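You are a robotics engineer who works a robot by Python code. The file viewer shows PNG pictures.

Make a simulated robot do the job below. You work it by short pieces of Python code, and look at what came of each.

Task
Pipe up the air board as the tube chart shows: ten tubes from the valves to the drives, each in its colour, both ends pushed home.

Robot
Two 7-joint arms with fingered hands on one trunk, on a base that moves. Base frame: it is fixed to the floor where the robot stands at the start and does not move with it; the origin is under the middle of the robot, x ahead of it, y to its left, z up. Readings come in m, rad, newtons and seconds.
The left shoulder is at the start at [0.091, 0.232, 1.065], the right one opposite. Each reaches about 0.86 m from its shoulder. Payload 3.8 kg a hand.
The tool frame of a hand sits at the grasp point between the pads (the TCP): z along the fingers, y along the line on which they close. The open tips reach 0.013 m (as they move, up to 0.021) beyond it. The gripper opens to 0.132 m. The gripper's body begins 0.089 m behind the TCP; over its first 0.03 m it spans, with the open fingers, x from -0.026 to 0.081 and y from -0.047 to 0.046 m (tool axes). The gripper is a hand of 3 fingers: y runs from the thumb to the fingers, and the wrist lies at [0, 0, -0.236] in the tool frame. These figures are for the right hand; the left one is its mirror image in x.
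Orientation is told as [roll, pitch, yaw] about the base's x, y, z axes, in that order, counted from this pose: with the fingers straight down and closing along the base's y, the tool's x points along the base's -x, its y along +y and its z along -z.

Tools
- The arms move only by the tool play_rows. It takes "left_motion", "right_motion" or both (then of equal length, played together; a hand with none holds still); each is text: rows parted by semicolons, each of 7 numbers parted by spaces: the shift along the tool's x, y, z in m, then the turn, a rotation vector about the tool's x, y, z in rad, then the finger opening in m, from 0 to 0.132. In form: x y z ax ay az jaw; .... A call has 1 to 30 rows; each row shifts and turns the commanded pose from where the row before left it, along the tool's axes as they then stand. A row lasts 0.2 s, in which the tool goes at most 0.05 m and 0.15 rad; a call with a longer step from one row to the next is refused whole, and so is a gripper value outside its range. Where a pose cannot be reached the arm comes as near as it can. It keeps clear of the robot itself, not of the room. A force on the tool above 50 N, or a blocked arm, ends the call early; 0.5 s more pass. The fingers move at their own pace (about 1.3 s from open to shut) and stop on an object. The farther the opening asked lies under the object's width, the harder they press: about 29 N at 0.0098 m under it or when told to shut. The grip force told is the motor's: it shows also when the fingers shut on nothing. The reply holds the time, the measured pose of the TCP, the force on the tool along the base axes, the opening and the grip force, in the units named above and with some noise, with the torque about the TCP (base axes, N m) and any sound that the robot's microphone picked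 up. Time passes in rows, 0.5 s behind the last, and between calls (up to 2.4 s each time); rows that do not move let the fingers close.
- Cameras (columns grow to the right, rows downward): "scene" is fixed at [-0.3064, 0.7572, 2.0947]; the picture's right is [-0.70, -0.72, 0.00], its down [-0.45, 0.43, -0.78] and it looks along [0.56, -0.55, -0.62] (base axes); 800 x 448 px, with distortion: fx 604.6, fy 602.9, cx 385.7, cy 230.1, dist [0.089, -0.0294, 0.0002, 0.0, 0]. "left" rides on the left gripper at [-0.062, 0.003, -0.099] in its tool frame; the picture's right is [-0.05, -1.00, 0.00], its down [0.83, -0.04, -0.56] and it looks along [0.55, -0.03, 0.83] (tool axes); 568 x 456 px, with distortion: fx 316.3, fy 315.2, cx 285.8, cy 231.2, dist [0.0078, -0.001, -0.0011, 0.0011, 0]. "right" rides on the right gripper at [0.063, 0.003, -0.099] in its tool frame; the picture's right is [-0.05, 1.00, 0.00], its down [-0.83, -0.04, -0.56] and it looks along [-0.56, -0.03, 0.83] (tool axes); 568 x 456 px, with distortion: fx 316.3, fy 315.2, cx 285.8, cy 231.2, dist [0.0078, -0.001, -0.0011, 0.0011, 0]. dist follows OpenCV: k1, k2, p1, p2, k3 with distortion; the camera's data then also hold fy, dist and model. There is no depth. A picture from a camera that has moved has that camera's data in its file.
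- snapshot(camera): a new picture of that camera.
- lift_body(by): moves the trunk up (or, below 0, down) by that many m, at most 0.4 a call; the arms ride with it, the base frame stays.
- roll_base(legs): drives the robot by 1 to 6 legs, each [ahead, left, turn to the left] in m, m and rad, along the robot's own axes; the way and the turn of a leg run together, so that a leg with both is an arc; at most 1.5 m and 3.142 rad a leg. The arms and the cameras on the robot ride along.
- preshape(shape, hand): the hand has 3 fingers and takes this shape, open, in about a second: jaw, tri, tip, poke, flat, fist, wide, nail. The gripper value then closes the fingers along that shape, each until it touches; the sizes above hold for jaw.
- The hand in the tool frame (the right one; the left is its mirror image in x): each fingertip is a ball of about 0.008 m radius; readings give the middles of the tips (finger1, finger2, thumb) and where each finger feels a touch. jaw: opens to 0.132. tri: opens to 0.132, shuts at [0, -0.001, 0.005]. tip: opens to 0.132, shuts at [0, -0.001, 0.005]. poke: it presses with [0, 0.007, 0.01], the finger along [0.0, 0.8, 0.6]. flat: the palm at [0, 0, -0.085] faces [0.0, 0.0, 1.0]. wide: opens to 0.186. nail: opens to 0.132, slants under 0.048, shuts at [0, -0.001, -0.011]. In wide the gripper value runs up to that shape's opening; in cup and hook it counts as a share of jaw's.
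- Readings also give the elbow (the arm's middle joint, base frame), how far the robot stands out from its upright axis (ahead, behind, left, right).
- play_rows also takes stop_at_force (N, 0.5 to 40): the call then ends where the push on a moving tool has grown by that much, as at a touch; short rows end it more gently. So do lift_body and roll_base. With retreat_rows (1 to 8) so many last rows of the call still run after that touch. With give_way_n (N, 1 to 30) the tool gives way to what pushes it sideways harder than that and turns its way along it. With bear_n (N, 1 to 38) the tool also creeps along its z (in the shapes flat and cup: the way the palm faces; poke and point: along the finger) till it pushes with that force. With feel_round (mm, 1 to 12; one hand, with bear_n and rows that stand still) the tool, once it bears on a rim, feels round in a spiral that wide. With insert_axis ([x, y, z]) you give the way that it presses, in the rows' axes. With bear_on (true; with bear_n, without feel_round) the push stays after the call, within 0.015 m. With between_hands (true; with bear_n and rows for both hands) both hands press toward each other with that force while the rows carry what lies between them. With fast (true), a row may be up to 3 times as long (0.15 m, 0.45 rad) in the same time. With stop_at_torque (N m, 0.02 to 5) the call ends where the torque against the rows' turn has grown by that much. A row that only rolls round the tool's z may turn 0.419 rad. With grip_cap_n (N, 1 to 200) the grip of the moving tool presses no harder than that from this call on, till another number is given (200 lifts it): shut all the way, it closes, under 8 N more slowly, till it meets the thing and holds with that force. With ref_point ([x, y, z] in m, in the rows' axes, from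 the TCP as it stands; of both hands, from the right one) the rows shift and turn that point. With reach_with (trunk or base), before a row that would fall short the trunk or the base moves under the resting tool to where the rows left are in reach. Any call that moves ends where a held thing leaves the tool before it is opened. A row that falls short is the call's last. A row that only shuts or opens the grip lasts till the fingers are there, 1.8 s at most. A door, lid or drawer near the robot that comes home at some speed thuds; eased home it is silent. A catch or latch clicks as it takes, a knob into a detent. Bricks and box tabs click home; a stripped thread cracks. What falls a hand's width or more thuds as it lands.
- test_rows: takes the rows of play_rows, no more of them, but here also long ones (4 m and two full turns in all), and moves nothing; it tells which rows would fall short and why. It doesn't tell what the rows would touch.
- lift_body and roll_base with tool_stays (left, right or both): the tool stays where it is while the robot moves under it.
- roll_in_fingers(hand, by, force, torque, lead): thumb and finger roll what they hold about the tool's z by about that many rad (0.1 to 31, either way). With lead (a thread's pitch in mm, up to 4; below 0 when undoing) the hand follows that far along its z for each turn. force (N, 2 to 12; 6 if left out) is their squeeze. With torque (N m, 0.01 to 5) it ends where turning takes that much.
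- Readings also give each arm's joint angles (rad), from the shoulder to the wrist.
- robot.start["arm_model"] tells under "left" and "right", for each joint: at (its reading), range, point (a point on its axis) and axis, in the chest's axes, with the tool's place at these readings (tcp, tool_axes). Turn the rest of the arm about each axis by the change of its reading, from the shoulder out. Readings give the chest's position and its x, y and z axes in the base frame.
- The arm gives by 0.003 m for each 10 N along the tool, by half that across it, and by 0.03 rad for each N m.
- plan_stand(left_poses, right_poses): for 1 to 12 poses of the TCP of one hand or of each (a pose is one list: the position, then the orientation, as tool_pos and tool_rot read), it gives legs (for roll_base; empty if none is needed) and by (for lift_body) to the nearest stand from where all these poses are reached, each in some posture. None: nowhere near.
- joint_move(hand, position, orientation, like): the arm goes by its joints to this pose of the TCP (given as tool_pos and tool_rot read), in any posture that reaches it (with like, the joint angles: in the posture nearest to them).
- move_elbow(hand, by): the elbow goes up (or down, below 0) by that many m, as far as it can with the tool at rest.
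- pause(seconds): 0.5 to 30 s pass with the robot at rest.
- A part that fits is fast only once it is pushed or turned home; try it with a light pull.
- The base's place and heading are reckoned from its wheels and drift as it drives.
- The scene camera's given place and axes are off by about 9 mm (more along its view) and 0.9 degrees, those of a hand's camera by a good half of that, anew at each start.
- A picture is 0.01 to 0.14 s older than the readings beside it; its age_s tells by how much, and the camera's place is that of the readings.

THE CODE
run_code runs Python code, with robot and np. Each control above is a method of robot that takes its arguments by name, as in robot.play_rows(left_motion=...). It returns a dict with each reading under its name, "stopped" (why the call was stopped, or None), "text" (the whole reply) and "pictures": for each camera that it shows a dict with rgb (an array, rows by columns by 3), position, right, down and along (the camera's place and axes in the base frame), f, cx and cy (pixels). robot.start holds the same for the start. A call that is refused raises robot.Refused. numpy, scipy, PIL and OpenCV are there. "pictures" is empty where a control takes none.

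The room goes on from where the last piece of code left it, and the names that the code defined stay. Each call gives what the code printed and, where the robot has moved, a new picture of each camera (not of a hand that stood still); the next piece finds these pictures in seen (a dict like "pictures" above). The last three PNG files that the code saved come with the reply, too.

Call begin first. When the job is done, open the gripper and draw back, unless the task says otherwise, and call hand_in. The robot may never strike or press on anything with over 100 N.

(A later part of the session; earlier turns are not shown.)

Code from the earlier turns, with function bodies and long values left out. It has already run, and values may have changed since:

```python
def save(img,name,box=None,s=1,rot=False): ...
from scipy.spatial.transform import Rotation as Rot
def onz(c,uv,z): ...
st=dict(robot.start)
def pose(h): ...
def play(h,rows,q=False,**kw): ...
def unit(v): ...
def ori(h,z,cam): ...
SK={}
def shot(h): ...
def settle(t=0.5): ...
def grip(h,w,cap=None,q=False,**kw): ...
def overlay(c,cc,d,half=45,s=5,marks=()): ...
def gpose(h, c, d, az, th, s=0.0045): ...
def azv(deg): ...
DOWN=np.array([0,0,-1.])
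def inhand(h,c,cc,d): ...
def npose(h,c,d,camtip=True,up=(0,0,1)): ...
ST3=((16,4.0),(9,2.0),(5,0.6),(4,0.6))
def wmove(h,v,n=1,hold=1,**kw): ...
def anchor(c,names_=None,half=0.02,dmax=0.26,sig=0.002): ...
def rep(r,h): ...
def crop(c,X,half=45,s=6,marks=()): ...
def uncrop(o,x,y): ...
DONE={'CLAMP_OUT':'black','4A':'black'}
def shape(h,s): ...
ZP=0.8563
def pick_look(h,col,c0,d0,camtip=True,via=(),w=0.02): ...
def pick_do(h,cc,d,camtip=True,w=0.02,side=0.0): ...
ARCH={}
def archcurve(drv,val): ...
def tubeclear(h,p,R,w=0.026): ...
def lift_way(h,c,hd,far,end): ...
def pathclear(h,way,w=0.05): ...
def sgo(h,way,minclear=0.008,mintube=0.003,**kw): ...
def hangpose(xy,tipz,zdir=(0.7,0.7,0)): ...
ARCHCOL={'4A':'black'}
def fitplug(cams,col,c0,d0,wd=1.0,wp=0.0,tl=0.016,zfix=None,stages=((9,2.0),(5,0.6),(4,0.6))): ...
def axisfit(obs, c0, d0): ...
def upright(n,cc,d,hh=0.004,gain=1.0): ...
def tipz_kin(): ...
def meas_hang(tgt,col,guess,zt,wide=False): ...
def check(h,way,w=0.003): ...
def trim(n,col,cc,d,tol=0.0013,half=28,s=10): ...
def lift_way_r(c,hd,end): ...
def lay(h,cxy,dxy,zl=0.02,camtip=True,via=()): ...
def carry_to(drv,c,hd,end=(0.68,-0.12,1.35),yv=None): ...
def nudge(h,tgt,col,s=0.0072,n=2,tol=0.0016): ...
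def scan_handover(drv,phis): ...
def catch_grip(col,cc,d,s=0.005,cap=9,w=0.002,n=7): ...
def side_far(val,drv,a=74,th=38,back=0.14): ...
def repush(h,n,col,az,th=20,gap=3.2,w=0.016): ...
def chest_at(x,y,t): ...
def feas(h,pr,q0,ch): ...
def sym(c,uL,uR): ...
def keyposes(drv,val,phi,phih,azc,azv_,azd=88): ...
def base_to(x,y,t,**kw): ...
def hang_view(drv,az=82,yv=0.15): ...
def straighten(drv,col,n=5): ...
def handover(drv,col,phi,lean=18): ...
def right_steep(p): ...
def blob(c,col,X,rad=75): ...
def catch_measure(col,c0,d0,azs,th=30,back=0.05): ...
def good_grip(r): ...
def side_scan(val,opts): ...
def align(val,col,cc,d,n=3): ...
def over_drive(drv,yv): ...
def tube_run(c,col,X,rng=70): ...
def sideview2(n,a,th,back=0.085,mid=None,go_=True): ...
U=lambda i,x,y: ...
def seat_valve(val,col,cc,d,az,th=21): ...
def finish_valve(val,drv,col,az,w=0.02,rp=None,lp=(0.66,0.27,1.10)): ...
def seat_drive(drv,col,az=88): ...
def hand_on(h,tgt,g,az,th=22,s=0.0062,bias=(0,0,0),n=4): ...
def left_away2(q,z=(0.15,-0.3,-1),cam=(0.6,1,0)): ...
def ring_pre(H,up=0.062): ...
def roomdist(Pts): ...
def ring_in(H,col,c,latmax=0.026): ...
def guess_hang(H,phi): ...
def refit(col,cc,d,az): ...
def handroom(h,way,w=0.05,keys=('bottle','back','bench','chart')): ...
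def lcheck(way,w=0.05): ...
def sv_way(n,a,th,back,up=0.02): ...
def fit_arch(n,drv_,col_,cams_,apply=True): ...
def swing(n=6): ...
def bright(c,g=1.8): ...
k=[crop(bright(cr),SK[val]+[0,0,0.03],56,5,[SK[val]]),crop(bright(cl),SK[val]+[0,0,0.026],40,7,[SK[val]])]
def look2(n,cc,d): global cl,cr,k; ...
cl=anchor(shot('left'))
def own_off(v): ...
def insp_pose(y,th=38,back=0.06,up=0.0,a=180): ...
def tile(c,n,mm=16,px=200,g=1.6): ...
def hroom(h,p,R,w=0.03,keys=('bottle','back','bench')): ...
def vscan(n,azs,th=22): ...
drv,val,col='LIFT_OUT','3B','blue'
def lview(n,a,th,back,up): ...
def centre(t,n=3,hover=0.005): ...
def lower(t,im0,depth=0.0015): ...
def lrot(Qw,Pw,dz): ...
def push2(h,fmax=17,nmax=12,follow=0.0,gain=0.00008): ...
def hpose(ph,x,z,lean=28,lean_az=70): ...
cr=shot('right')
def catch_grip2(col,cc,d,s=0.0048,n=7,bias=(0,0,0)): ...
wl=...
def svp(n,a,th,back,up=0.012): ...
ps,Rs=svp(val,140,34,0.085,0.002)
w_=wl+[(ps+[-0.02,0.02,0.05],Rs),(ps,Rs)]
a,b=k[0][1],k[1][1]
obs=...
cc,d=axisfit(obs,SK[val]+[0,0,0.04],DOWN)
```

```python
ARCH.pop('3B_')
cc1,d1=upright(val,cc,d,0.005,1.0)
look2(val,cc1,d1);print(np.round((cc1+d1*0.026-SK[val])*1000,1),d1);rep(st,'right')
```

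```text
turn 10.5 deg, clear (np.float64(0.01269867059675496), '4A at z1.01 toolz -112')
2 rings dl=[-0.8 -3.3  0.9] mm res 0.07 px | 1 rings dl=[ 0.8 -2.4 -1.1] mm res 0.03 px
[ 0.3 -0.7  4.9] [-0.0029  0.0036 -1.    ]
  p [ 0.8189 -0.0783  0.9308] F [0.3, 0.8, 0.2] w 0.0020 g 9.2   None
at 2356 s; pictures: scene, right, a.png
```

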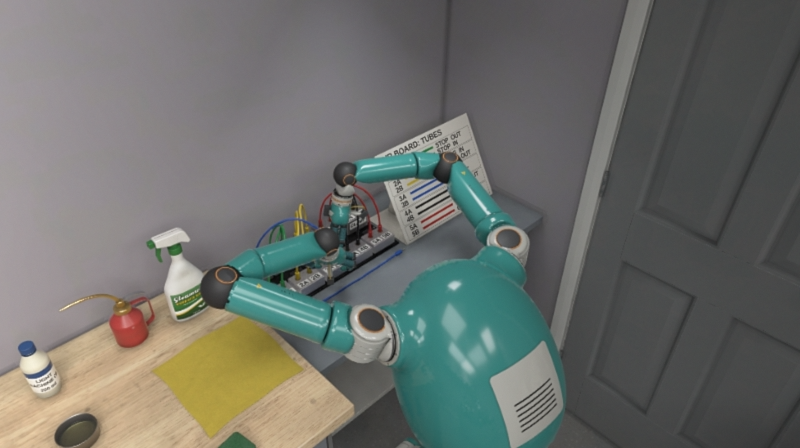

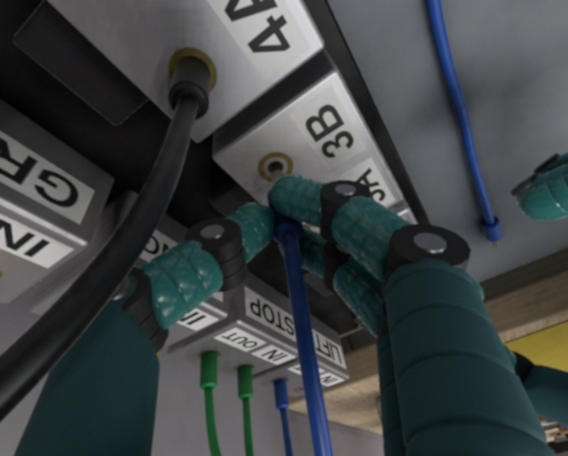

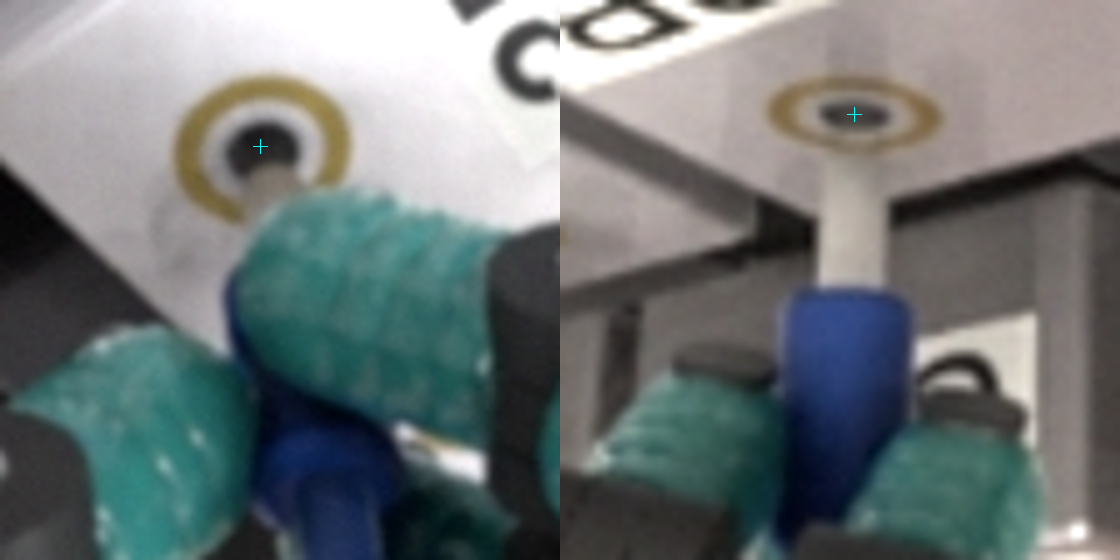

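```python
a,b=k[0][1],k[1][1]
obs=[(cr,uncrop(a,270,192),0.026),(cr,uncrop(a,331,490),-0.011),(cl,uncrop(b,296,163),0.026),(cl,uncrop(b,291,315),0.011),(cl,uncrop(b,286,400),None)]
cc,d=axisfit(obs,SK[val]+[0,0,0.03],DOWN);print('tip',np.round((cc+d*0.026-SK[val])*1000,1),d,inhand('right',cr,cc,d))
save(np.hstack([overlay(bright(cr),cc,d,70,4,[SK[val]]),overlay(bright(cl),cc,d,56,5,[SK[val]])]),'b.png')
```

```text
res [-0.1 -0.3 -0.  -0.3 -0.1  0.5  0.   0.2 -0.2]
tip [0.1 0.4 6. ] [ 0.0008 -0.014  -0.9999] (array([-0.0006,  0.004 ,  0.0075]), array([ 0.2361, -0.1283,  0.9632]))
at 2356 s; pictures: b.png
```

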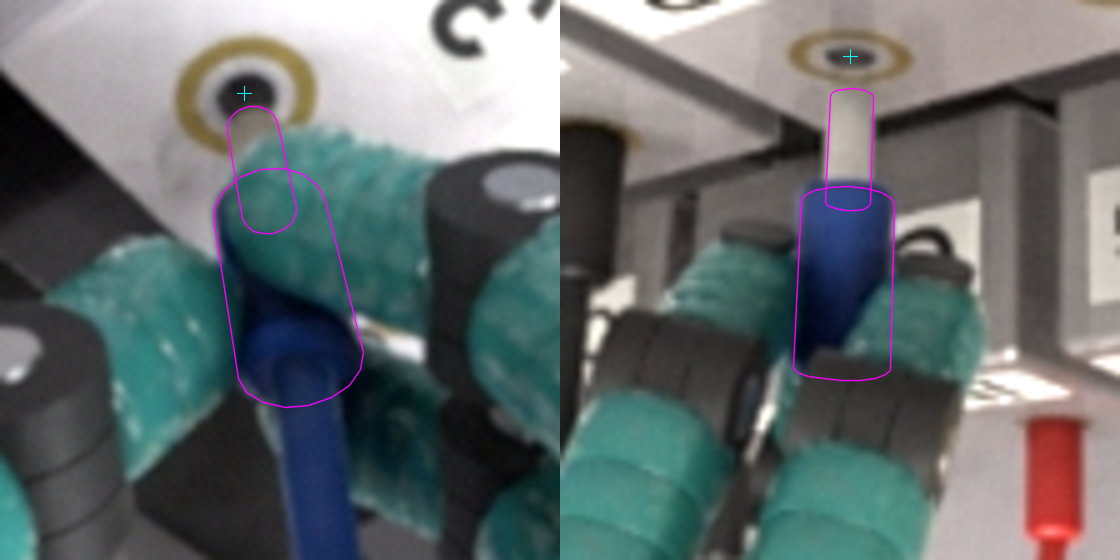

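```python
z0=pose('right')[0][2]
r=wmove('right',[0,-0.0003,-0.005],2,2);print('%.1f'%((r['right_tool_pos'][2]-z0)*1000),r['right_mean force'])
for i in range(2):
    r=wmove('right',[0,0,-0.003],1,2);print('%.1f'%((r['right_tool_pos'][2]-z0)*1000),r['right_mean force'])
    if r['right_mean force'][2]>3.5: break
look2(val,None,None)
```

```text
-5.3 [0.24, 0.52, 0.87]
-7.2 [0.31, 0.68, 2.69]
-9.3 [0.1, -0.48, 3.15]
2 rings dl=[-0.7 -3.4  0.9] mm res 0.08 px | 0 rings dl=[0. 0. 0.] mm res 0.00 px
at 2358 s; pictures: scene, right, a.png
```

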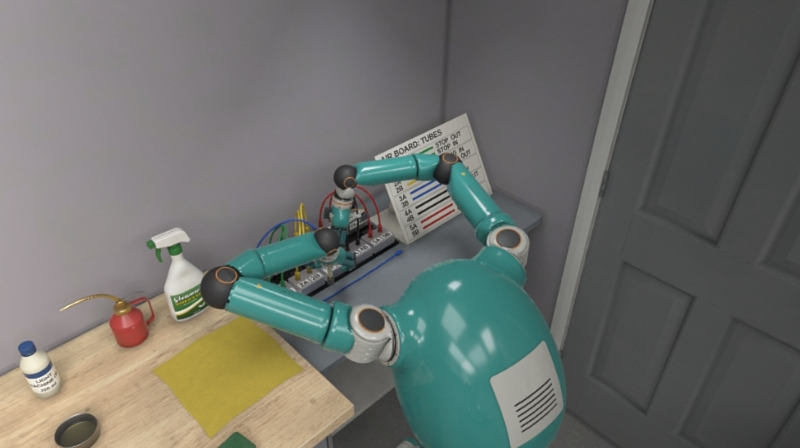

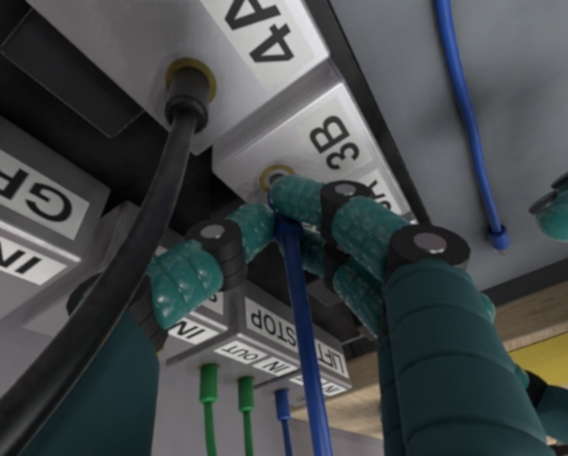

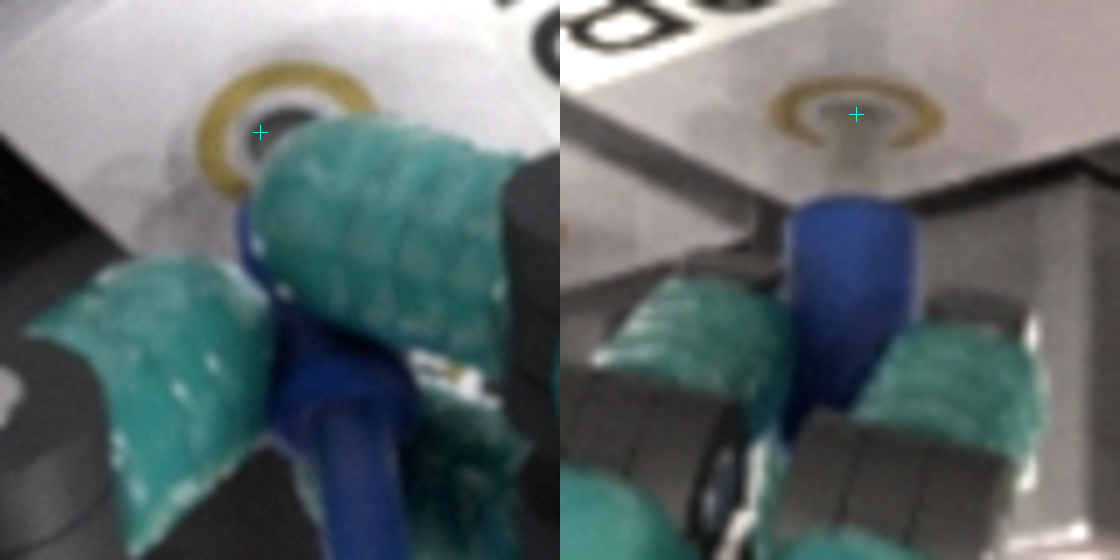

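```python
sn=push2('right',fmax=17,nmax=11);print(sn);look2(val,None,None);rep(st,'right');print(st['right_fingertips'])
```

```text
push -4:5N, -6:6N, -6:10N, -7:12N, -11:11N snap, -11:15N, -14:19N | side [-1.4 -3.1] w 2.9
True
1 rings dl=[-0.9 -3.3  1. ] mm res 0.06 px | 0 rings dl=[0. 0. 0.] mm res 0.00 px
  p [ 0.8186 -0.0793  0.9103] F [-1.9, -0.6, -1.5] w 0.0019 g 9.3   None
[[0.0121, 0.0074, 0.005], [-0.0116, 0.0082, 0.0049], [-0.0004, -0.008, 0.0031]]
at 2364 s; pictures: scene, right, a.png
```

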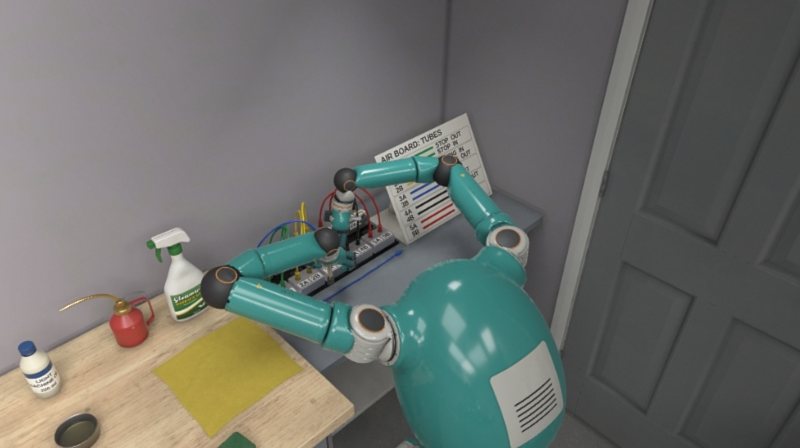

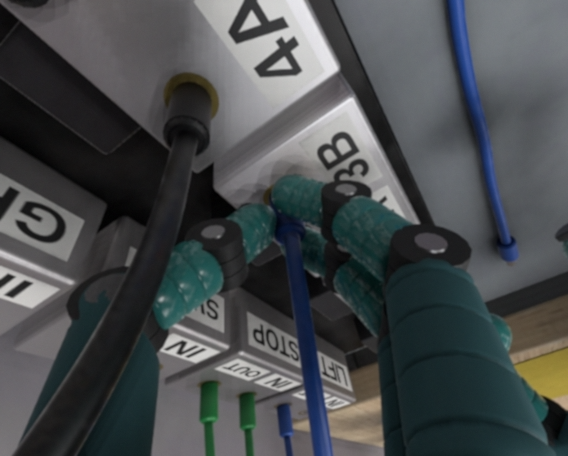

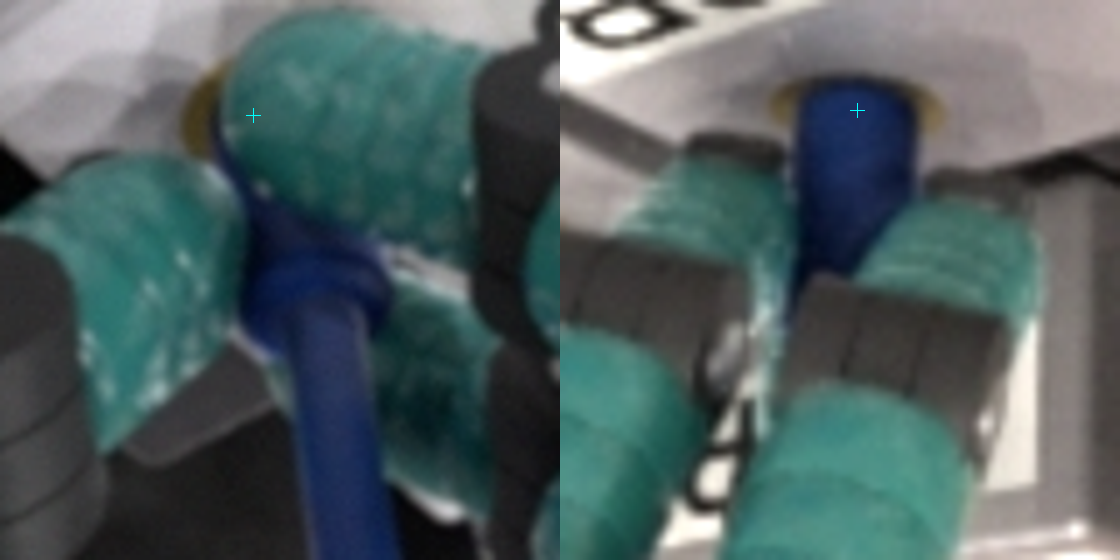

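```python
r=play('right',[[0,0,0,0,0,0,w] for w in (0.006,0.010,0.015,0.018,0.018,0.018)],q=True);print(r.get('right_touch'),r['right_mean force'])
DONE[val]=col;A=archcurve(drv,val);ARCH[val]=A+np.outer(np.sin(np.linspace(0,np.pi,len(A)))**2,[0,0,0.015]);ARCHCOL[val]=col
cl=anchor(shot('left'));save(crop(bright(cl),SK[val]+[0,0,0.01],40,7)[0],'a.png')
p,R=pose('right')
def rz(a): return Rot.from_euler('z',np.radians(a)).as_matrix()
for a1,t1,a2,t2 in ((240,0,200,-20),(225,-10,190,-35),(215,-20,185,-45),(205,-30,180,-55),(225,0,180,-10)):
    way=[(p+azv(a1)*0.018+[0,0,0.008],rz(t1)@R),(p+azv(a1)*0.018+azv(a2)*0.05+[0,0,0.022],rz(t2)@R)]
    print(a1,t1,a2,t2,pathclear('right',way,0.018))
```

```text
None [-0.53, -0.65, -0.39]
240 0 200 -20 (np.float64(-0.011506427007803806), '4A at z0.98 toolz -68')
225 -10 190 -35 (np.float64(-0.013099260284259152), '4A at z0.95 toolz -38')
215 -20 185 -45 (np.float64(-0.011068385668508141), '4A at z0.98 toolz -68')
205 -30 180 -55 (np.float64(-0.011524022552008465), '4A at z0.96 toolz -45')
225 0 180 -10 (np.float64(-0.00942968148211323), '4A at z0.96 toolz -45')
at 2366 s; pictures: scene, right, a.png
```

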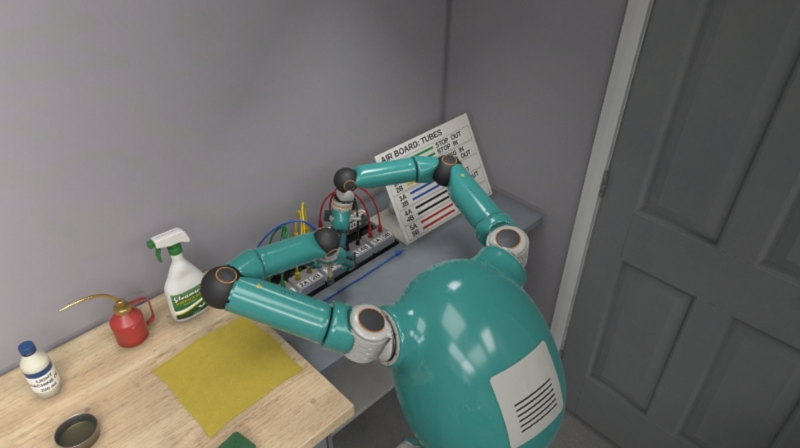

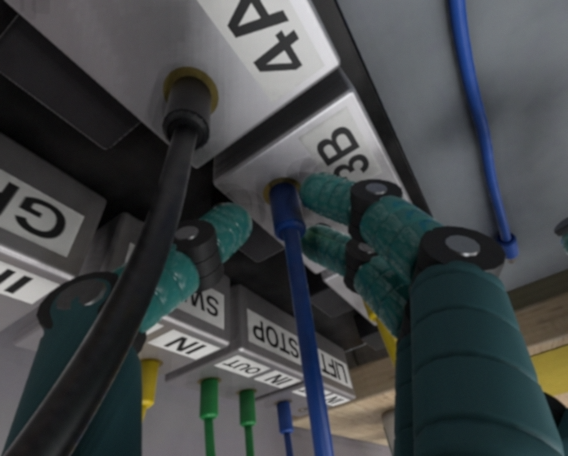

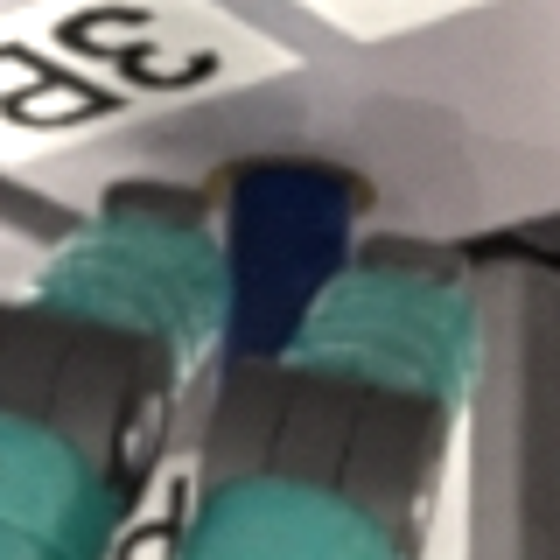

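```python
for dx,dy,dz in ((0,0,0.05),(-0.004,0,0.06),(-0.004,-0.004,0.07)):
  for a2,t2 in ((190,-15),(205,-10),(175,-25)):
    p1=p+[dx,dy,dz];way=[(p+[0,0,0.025],R),(p1,R),(p1+azv(a2)*0.05+[0,0,0.02],rz(t2)@R)]
    print(dz,a2,t2,pathclear('right',way,0.018))
print(tubeclear('right',p,R,0.018))
```

```text
0.05 190 -15 (np.float64(0.004661823924224806), '3B at z0.96 toolz 5')
0.05 205 -10 (np.float64(0.004642508164543538), '4A at z1.00 toolz -45')
0.05 175 -25 (np.float64(0.0033043964137453924), '3B at z0.96 toolz 4')
0.06 190 -15 (np.float64(0.006542872745471109), '3B at z0.92 toolz 5')
0.06 205 -10 (np.float64(0.006542872745471109), '3B at z0.92 toolz 5')
0.06 175 -25 (np.float64(0.006542872745471109), '3B at z0.92 toolz 5')
0.07 190 -15 (np.float64(0.0047675189295225085), '3B at z0.97 toolz 5')
0.07 205 -10 (np.float64(0.0047675189295225085), '3B at z0.97 toolz 5')
0.07 175 -25 (np.float64(0.0047675189295225085), '3B at z0.97 toolz 5')
(np.float64(0.0019956419452447074), '4A at z1.00 toolz -112')
at 2366 s; pictures: none, as the robot has not moved
```

```python
pl,Rl=pose('left');wl=[(pl+[-0.02,0.02,0.05],Rl),(np.array([0.68,0.18,1.06]),ori('left',[0.25,-0.25,-1],azv(115))),(np.array((0.66,0.30,1.10)),ori('left',[0.2,-0.25,-1],azv(105)))];lcheck(wl,0.05)
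sgo('left',wl,jaw=0.05,minclear=0.02)
p1=p+[-0.004,0,0.06];way=[(p+[0,0,0.025],R),(p1,R),(p1+azv(195)*0.055+[0,0,0.02],rz(-15)@R)]
sgo('right',way,jaw=0.018,dp=0.012,mintube=0.0)
way=[(np.array([0.70,-0.06,1.02]),ori('right',[0.15,0.05,-1],azv(190)))];check('right',way,0.05);sgo('right',way,jaw=0.06,dp=0.02);settle()
```

```text
m 0.07 e 0.000 arm 0.115 upper-bench hand (0.148, 'bench') tubes 0.036 every row is in reach
track right margin 0.41 err 0.0000 clear 0.141 fore-chart [ 2.48  0.77 -1.27  1.85  1.92 -1.6  -0.17] [ 0.64 -0.37  1.22]
 chart (np.float64(0.1667),) tubes (np.float64(0.041381244799258), '4A at z0.99 toolz -17') every row is in reach
at 2373 s; pictures: scene, right, left
```

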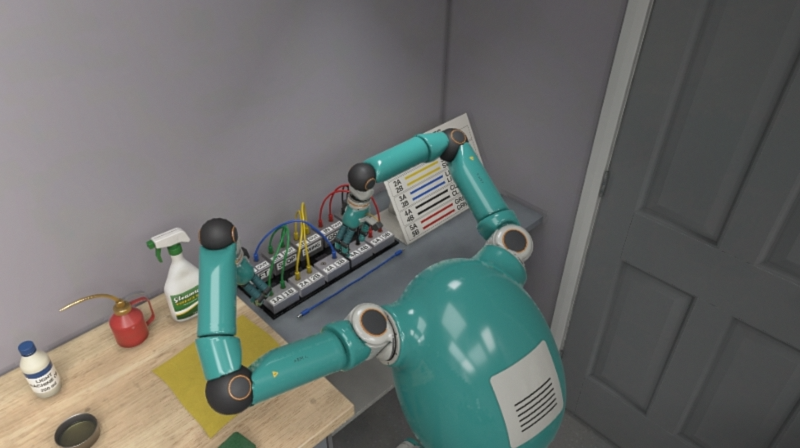

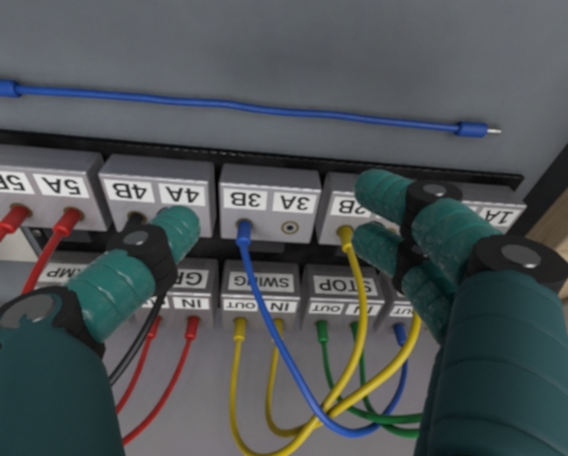

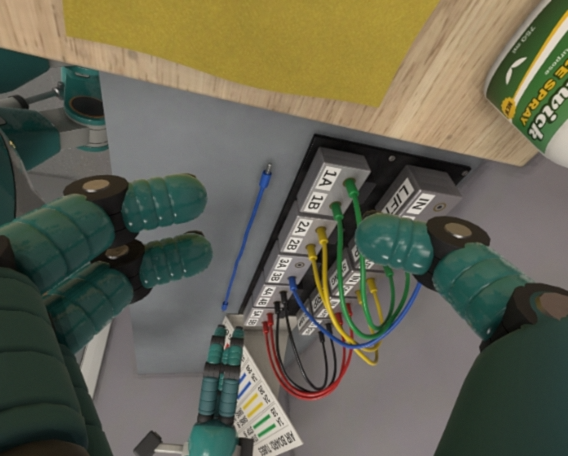

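```python
drv,val,col='LIFT_IN','3A','blue'
cr=anchor(shot('right'),dmax=0.3);B1=onz(cr,(472,129),ZP);B1t=onz(cr,(498,131),ZP);dB=unit(B1t-B1);print(B1,dB,cr['anch'])
print(onz(cr,(470,176),0.85),onz(cr,(470,170),0.858))
Rg=ori('right',DOWN,dB);pg=np.array([B1[0]-0.002,B1[1],0.8655])
via=[(np.array([0.69,0.04,1.0]),ori('right',[0.05,0,-1],azv(140)))]
way=via+[(pg+[-0.005,0,0.06],Rg),(pg+[0,0,0.03],Rg),(pg,Rg),(pg+[-0.06,0,0],Rg)];check('right',way,0.018);print(handroom('right',way,0.018,('valves','bench')))
pn,Rn=npose('right',B1+[-0.06,0,0],dB,True);check('right',via+[(pn+[0,0,0.055],Rn),(pn+[0,0,0.005],Rn)],0.04)
```

```text
[0.7214 0.1111 0.8563] [-0.0228  0.9997  0.    ] 1 rings dl=[ 0.6 -2.6  0.2] mm res 0.03 px
[0.7702 0.1394 0.85  ] [0.7593 0.1294 0.858 ]
track right margin 0.37 err 0.0000 clear 0.062 hand-valves [ 2.32  0.15 -1.38  1.42  1.76 -1.49  1.66] [ 0.66 -0.19  1.12]
 chart (np.float64(0.2396),) tubes (np.float64(0.042115379257743335), '1B at z0.94 toolz -47') every row is in reach
(0.003, 'valves')
track right margin 0.37 err 0.0000 clear 0.051 cam-bench [ 2.31  0.14 -1.41  1.41  1.75 -1.46  1.65] [ 0.66 -0.19  1.11]
 chart (np.float64(0.2351),) tubes (np.float64(0.08317239740691573), '1B at z0.98 toolz -47') every row is in reach
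at 2373 s; pictures: scene
```

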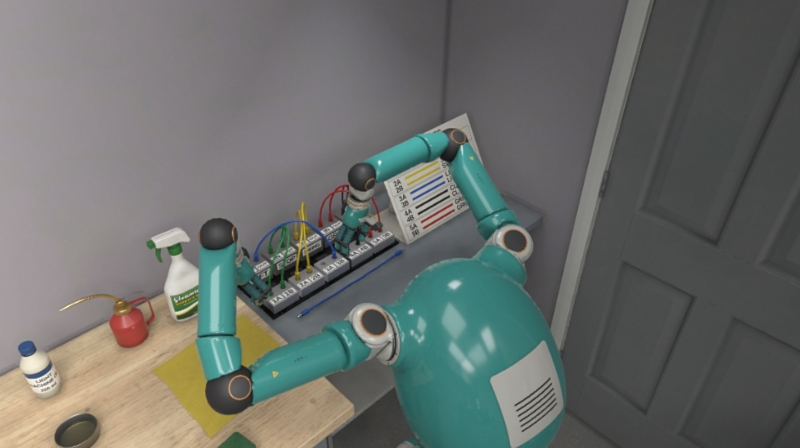

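```python
Rg=ori('right',[0.05,0,-1],dB)
sgo('right',via+[(pg+[-0.003,0,0.06],Rg),(pg+[0,0,0.032],Rg)],jaw=0.018,dp=0.02);settle()
c=shot('right');cc,d,e=fitplug([c],col,B1,dB,zfix=ZP,stages=ST3);print(cc,d,e,pose('right')[0]);save(overlay(c,cc,d,60,5),'a.png')
```

```text
[0.7207 0.1094 0.8564] [-0.0168  0.9999 -0.001 ] 0.09862573859297416 [0.7196 0.108  0.8946]
at 2378 s; pictures: scene, right, a.png
```

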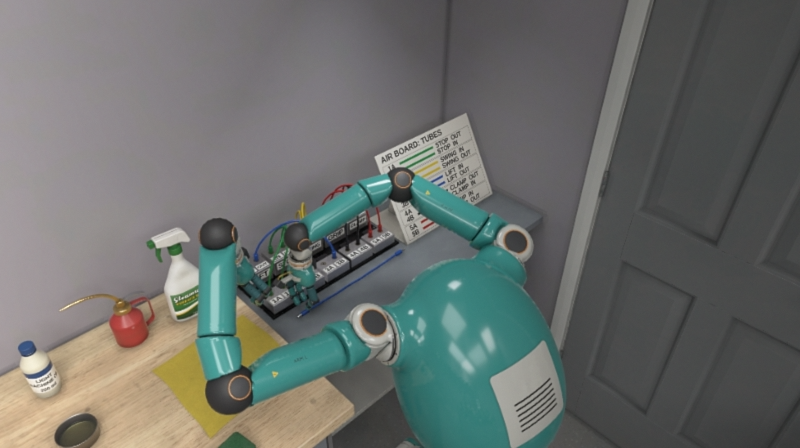

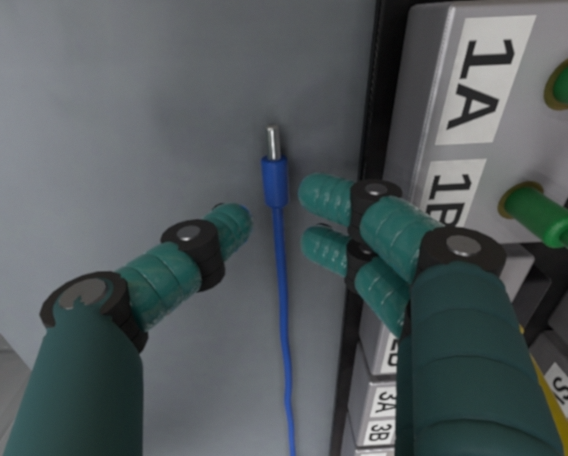

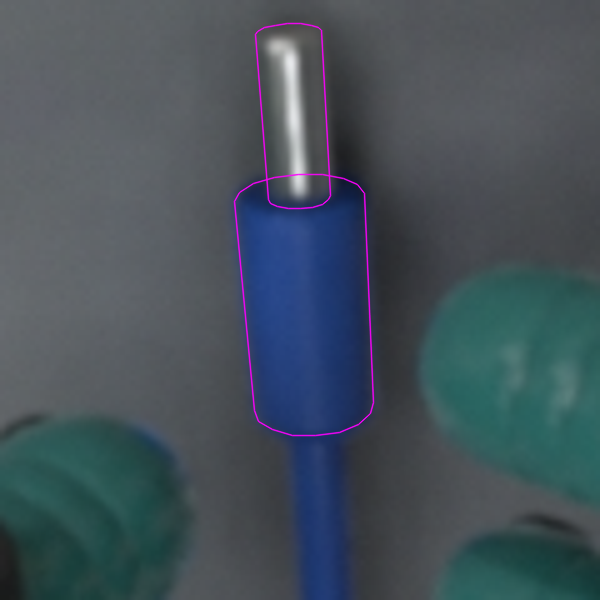

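```python
p,R=pose('right');tgt=np.array([cc[0]-0.001,cc[1]-0.003,0.8658])
r=wmove('right',[tgt[0]-p[0],tgt[1]-p[1],-0.008],2,1)
p=pose('right')[0];r=wmove('right',tgt-p,5,2,stop_at_force=3);print(r['stopped'],r['right_tool_pos'],r.get('right_mean force'),r.get('right_touch'));a=shot('right')
if not r['stopped']:
    r=wmove('right',[-0.06,-0.008,0],10,2,stop_at_force=4);print(r['stopped'],r['right_tool_pos'],r.get('right_mean force'),r.get('right_touch'))
    wmove('right',[0.002,0,0.035],4,1);settle()
b=shot('right');save(np.hstack([a['rgb'],b['rgb']]),'a.png')
```

```text
None [0.7179, 0.106, 0.8678] [0.07, 0.61, -0.46] None
None [0.6583, 0.0989, 0.8669] [-0.13, -0.02, 0.33] None
at 2385 s; pictures: scene, right, a.png
```

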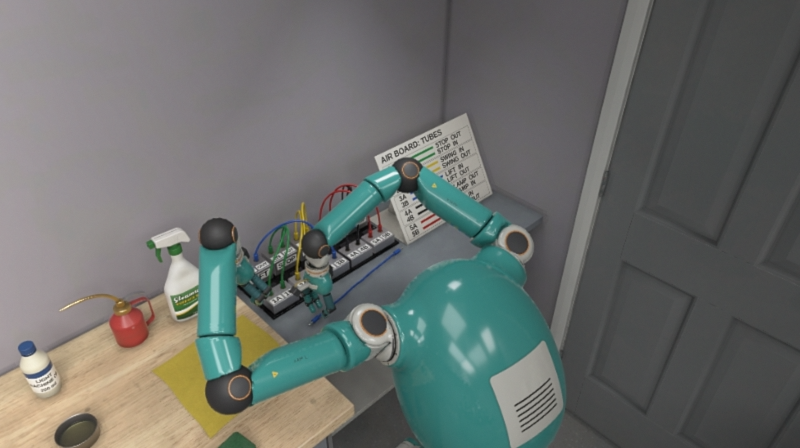

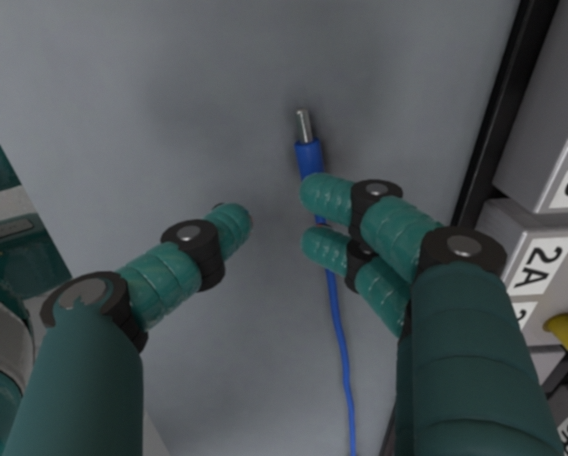

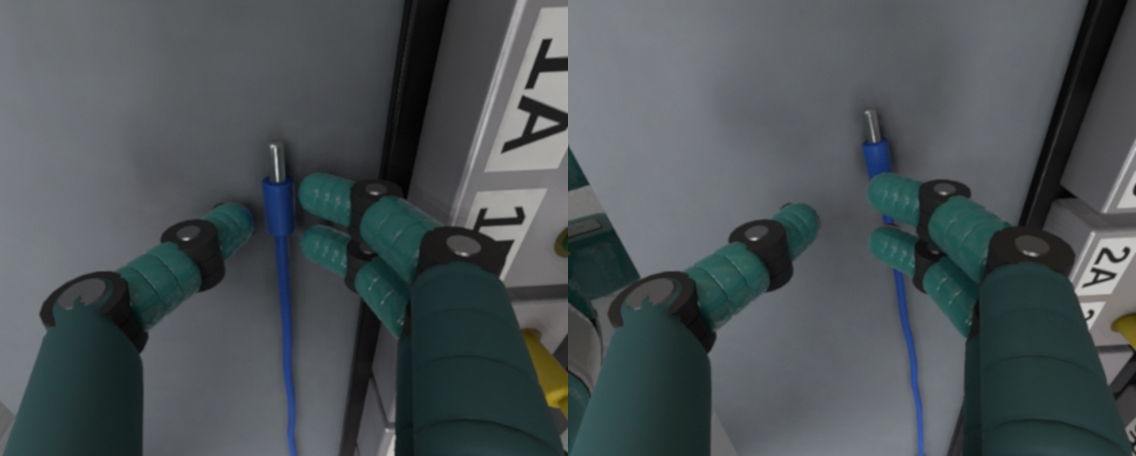

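```python
B1=onz(b,(310,162),ZP);dB=unit(onz(b,(303,113),ZP)-B1);print(B1,dB)
wmove('right',[0,0,0.03],3,1)
cc,d=pick_look('right',col,B1,dB)
```

```text
[0.6797 0.1052 0.8563] [-0.1529  0.9882  0.    ]
plug [0.6791 0.105  0.8564] [0.6789 0.1052 0.8564] [-0.1894  0.9819 -0.    ] 0.11 0.11
at 2392 s; pictures: scene, right, a.png
```

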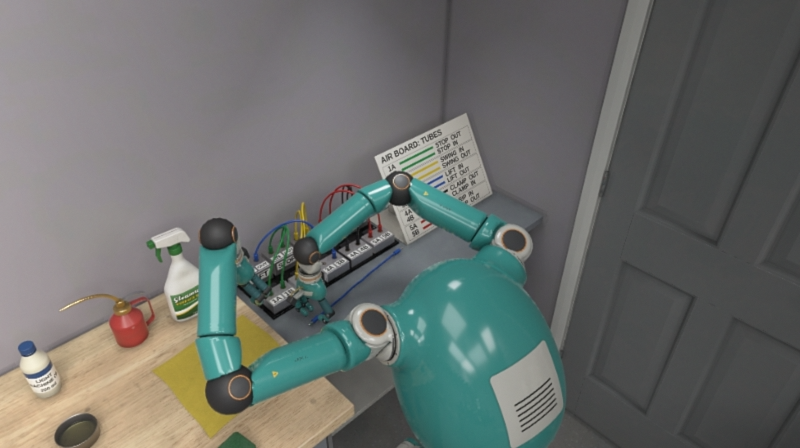

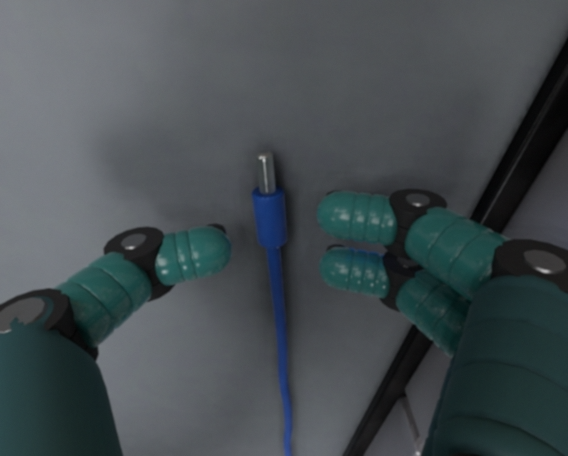

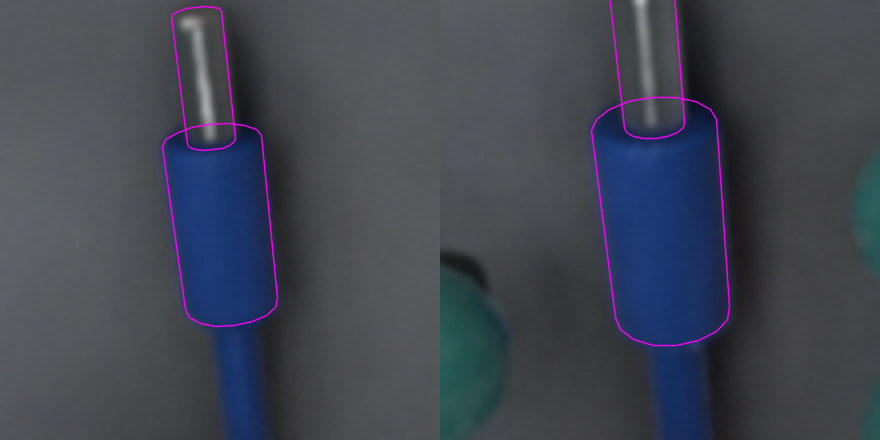

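```python
pick_do('right',cc,d,w=0.02,side=0)
```

```text
down [0.6822 0.1045 0.8472] [ 2.3197 -0.84    2.2694] [0.3, -0.9, 4.7]
  p [0.6798 0.1028 0.8685] F [-0.34, 0.0, 0.03] w 0.0080 g 6.5   [[0.011, 0.0054, -0.01], [-0.0089, 0.005, -0.0101], [-0.0003, -0.0075, -0.0099]]
   tips [[0.012, 0.0111, -0.0107], [-0.0117, 0.011, -0.0109], [0.0002, -0.0142, -0.0118]]
at 2402 s; pictures: scene, right, b.png
```

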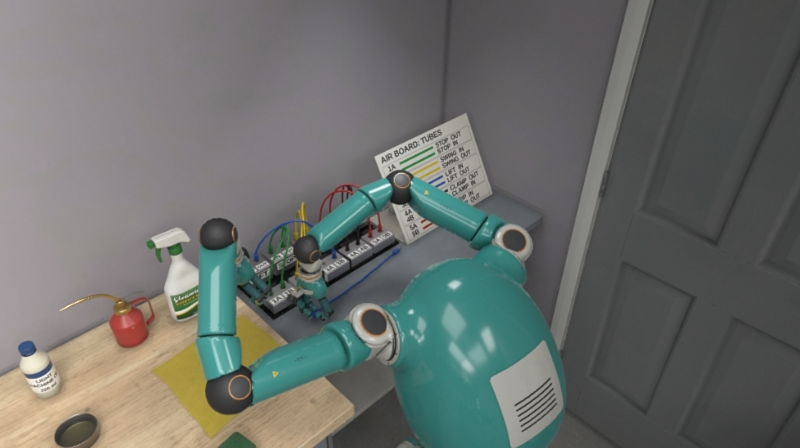

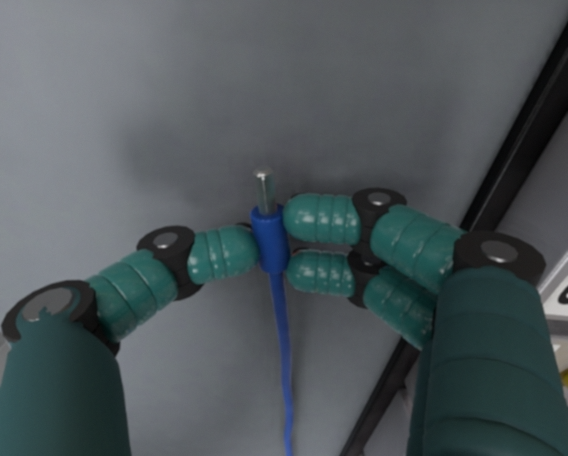

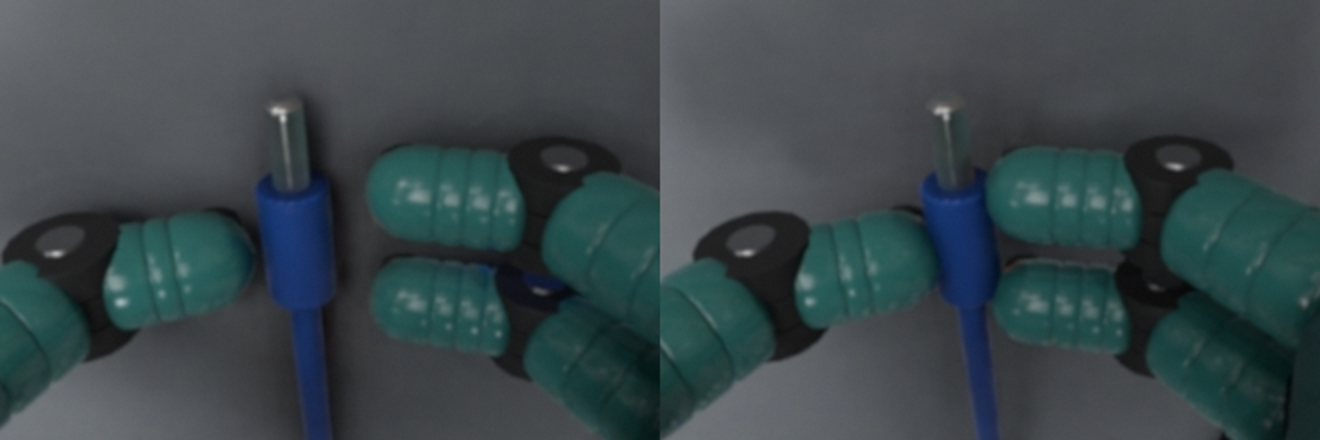

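```python
way=lift_way('right',cc,d,None,[0.71,-0.06,1.35]);check('right',way,0.008)
r=sgo('right',way,dp=0.02,da=0.1);settle(1);rep(r,'right')
S_=SK[drv]
way=[hangpose([0.73,0.05],0.95),hangpose([0.75,0.17],0.95),hangpose([0.81,0.215],0.95),hangpose([0.88,0.205],0.95),hangpose([0.93,0.18],0.945),hangpose(S_[:2]+[-0.008,0.004],S_[2]+0.013)]
check('right',way,0.008)
```

```text
track right margin 0.25 err 0.0000 clear 0.103 hand-shelf [ 2.16  0.97 -0.42  2.09  1.2  -1.12  2.41] [ 0.63 -0.46  1.15]
 chart (np.float64(0.2283),) tubes (np.float64(0.08274112263860345), '2A at z0.96 toolz -47') every row is in reach
  p [ 0.7177 -0.0526  1.3506] F [-0.5, 0.6, -0.8] w 0.0080 g 6.6   [[0.0107, 0.0055, -0.0103], [-0.0082, 0.0054, -0.0099], [0.0005, -0.0075, -0.0094]]
track right margin 0.25 err 0.0001 clear 0.125 hand-back [ 2.25  0.13 -0.42  1.02  0.61 -0.84  1.93] [ 0.67 -0.2   1.12]
 chart (np.float64(0.3133),) tubes (np.float64(0.1978779501709594), '1B at z1.06 toolz -130') every row is in reach
at 2410 s; pictures: scene, right
```

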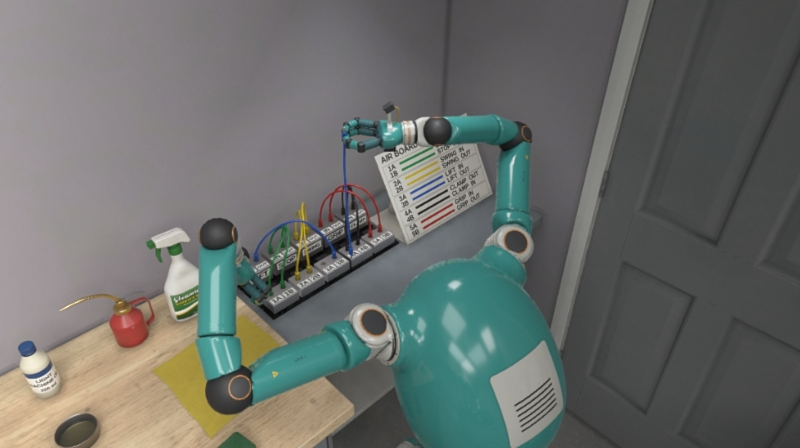

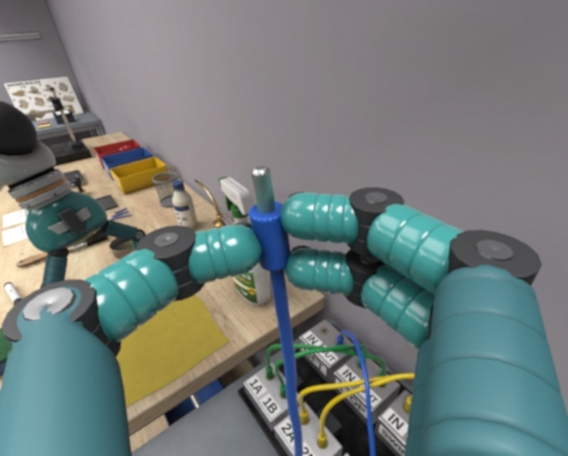

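```python
r=sgo('right',way,dp=0.018,da=0.08);settle(1);rep(r,'right')
shape('left','jaw');grip('left',0.03,q=True)
for a,th in ((132,17),(140,17),(146,18),(152,18)):
    pv,Rv=lview(drv,a,th,0.036,0.006)
    wl=[(np.array([0.76,0.235,1.08]),ori('left',[0.2,-0.2,-1],azv(130))),(np.array([0.85,0.20,1.05]),Rv),(pv+[-0.012,0.008,0.04],Rv),(pv,Rv)]
    print(a,th,end=' ');lcheck(wl,0.03)
    pg,Rg=gpose('left',SK[drv]+[0,0,0.0245],DOWN,azv(a),np.radians(22),0.0062);print('    grip',[tubeclear('left',pg-[0,0,z],Rg,0.022) for z in (0,0.016)])
```

```text
p [0.9485 0.1652 1.3178] F [1.2, -0.2, 0.0] w 0.0066 g 6.1   [[0.0113, 0.0044, -0.0089], [-0.0074, 0.0049, -0.0093], [0.0003, -0.0068, -0.0089]]
132 17 m 0.18 e 0.000 arm 0.013 cam-bottle hand (0.016, 'bottle') tubes 0.035 every row is in reach
    grip [(np.float64(0.012702445396913526), '3B at z0.95 toolz 5'), (np.float64(0.011801326326556266), '3B at z0.93 toolz 0')]
140 17 m 0.18 e 0.000 arm 0.029 cam-bottle hand (0.032, 'bottle') tubes 0.030 every row is in reach
    grip [(np.float64(0.010636634909661088), '3B at z0.95 toolz -5'), (np.float64(0.009515523159919489), '3B at z0.94 toolz -5')]
146 18 m 0.18 e 0.000 arm 0.042 fore-bottle hand (0.04, 'bottle') tubes 0.023 every row is in reach
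    grip [(np.float64(0.008508420490093632), '3B at z0.96 toolz -10'), (np.float64(0.007368162557198491), '3B at z0.95 toolz -10')]
152 18 m 0.18 e 0.000 arm 0.050 fore-bottle hand (0.04, 'bottle') tubes 0.018 every row is in reach
    grip [(np.float64(0.006271753798713535), '3B at z0.96 toolz -15'), (np.float64(0.004619610265262521), '3B at z0.95 toolz -15')]
at 2421 s; pictures: scene, right, left
```

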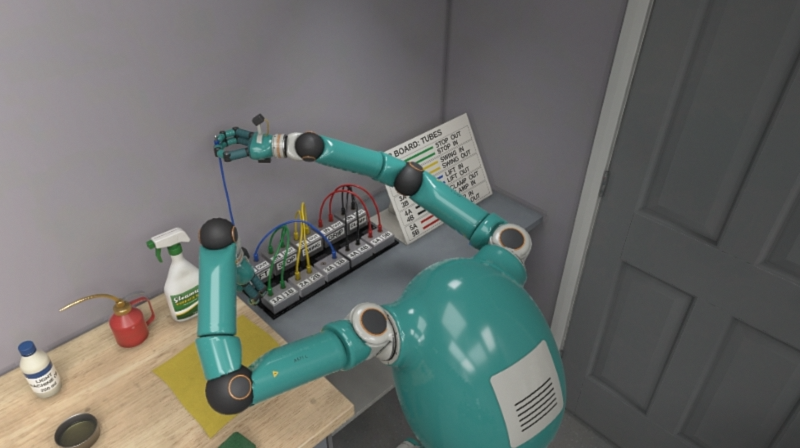

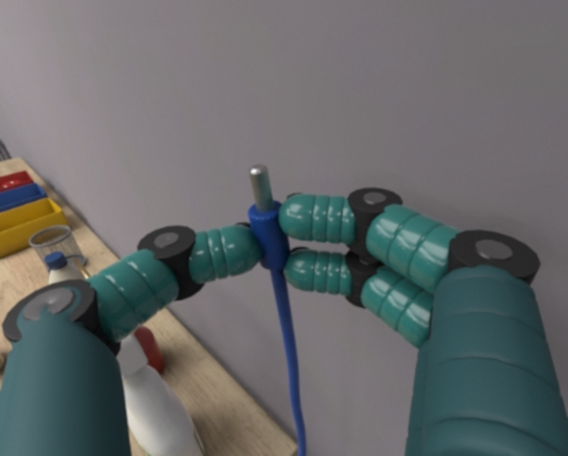

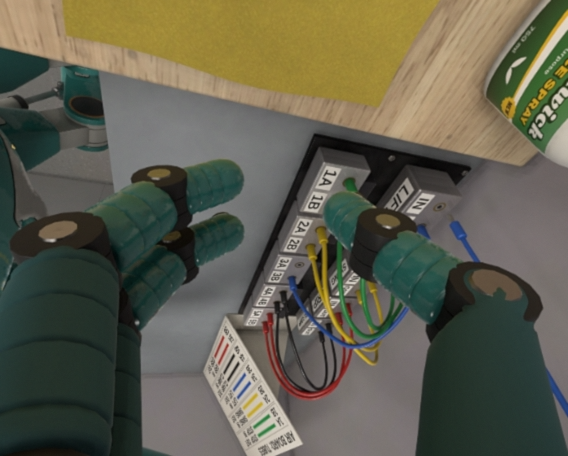

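```python
az=142;pv,Rv=lview(drv,az,17,0.036,0.006)
wl=[(np.array([0.76,0.235,1.08]),ori('left',[0.2,-0.2,-1],azv(130))),(np.array([0.85,0.20,1.05]),Rv),(pv+[-0.012,0.008,0.04],Rv),(pv,Rv)]
sgo('left',wl,jaw=0.03,minclear=0.02,dp=0.025);settle(2)
c,cc,d,e=meas_hang(drv,col,SK[drv],tipz_kin(),True);t=cc+d*0.026-SK[drv];print(np.round(t*1000,1),d,e,c['anch'])
save(overlay(bright(c),cc,d,65,6,[SK[drv]]),'a.png')
```

```text
[ 7.7  1.5 13.3] [-0.0115  0.0199 -0.9997] 0.056541325124633925 1 rings dl=[ 1.4 -1.6  2. ] mm res 0.02 px
at 2427 s; pictures: scene, left, a.png
```

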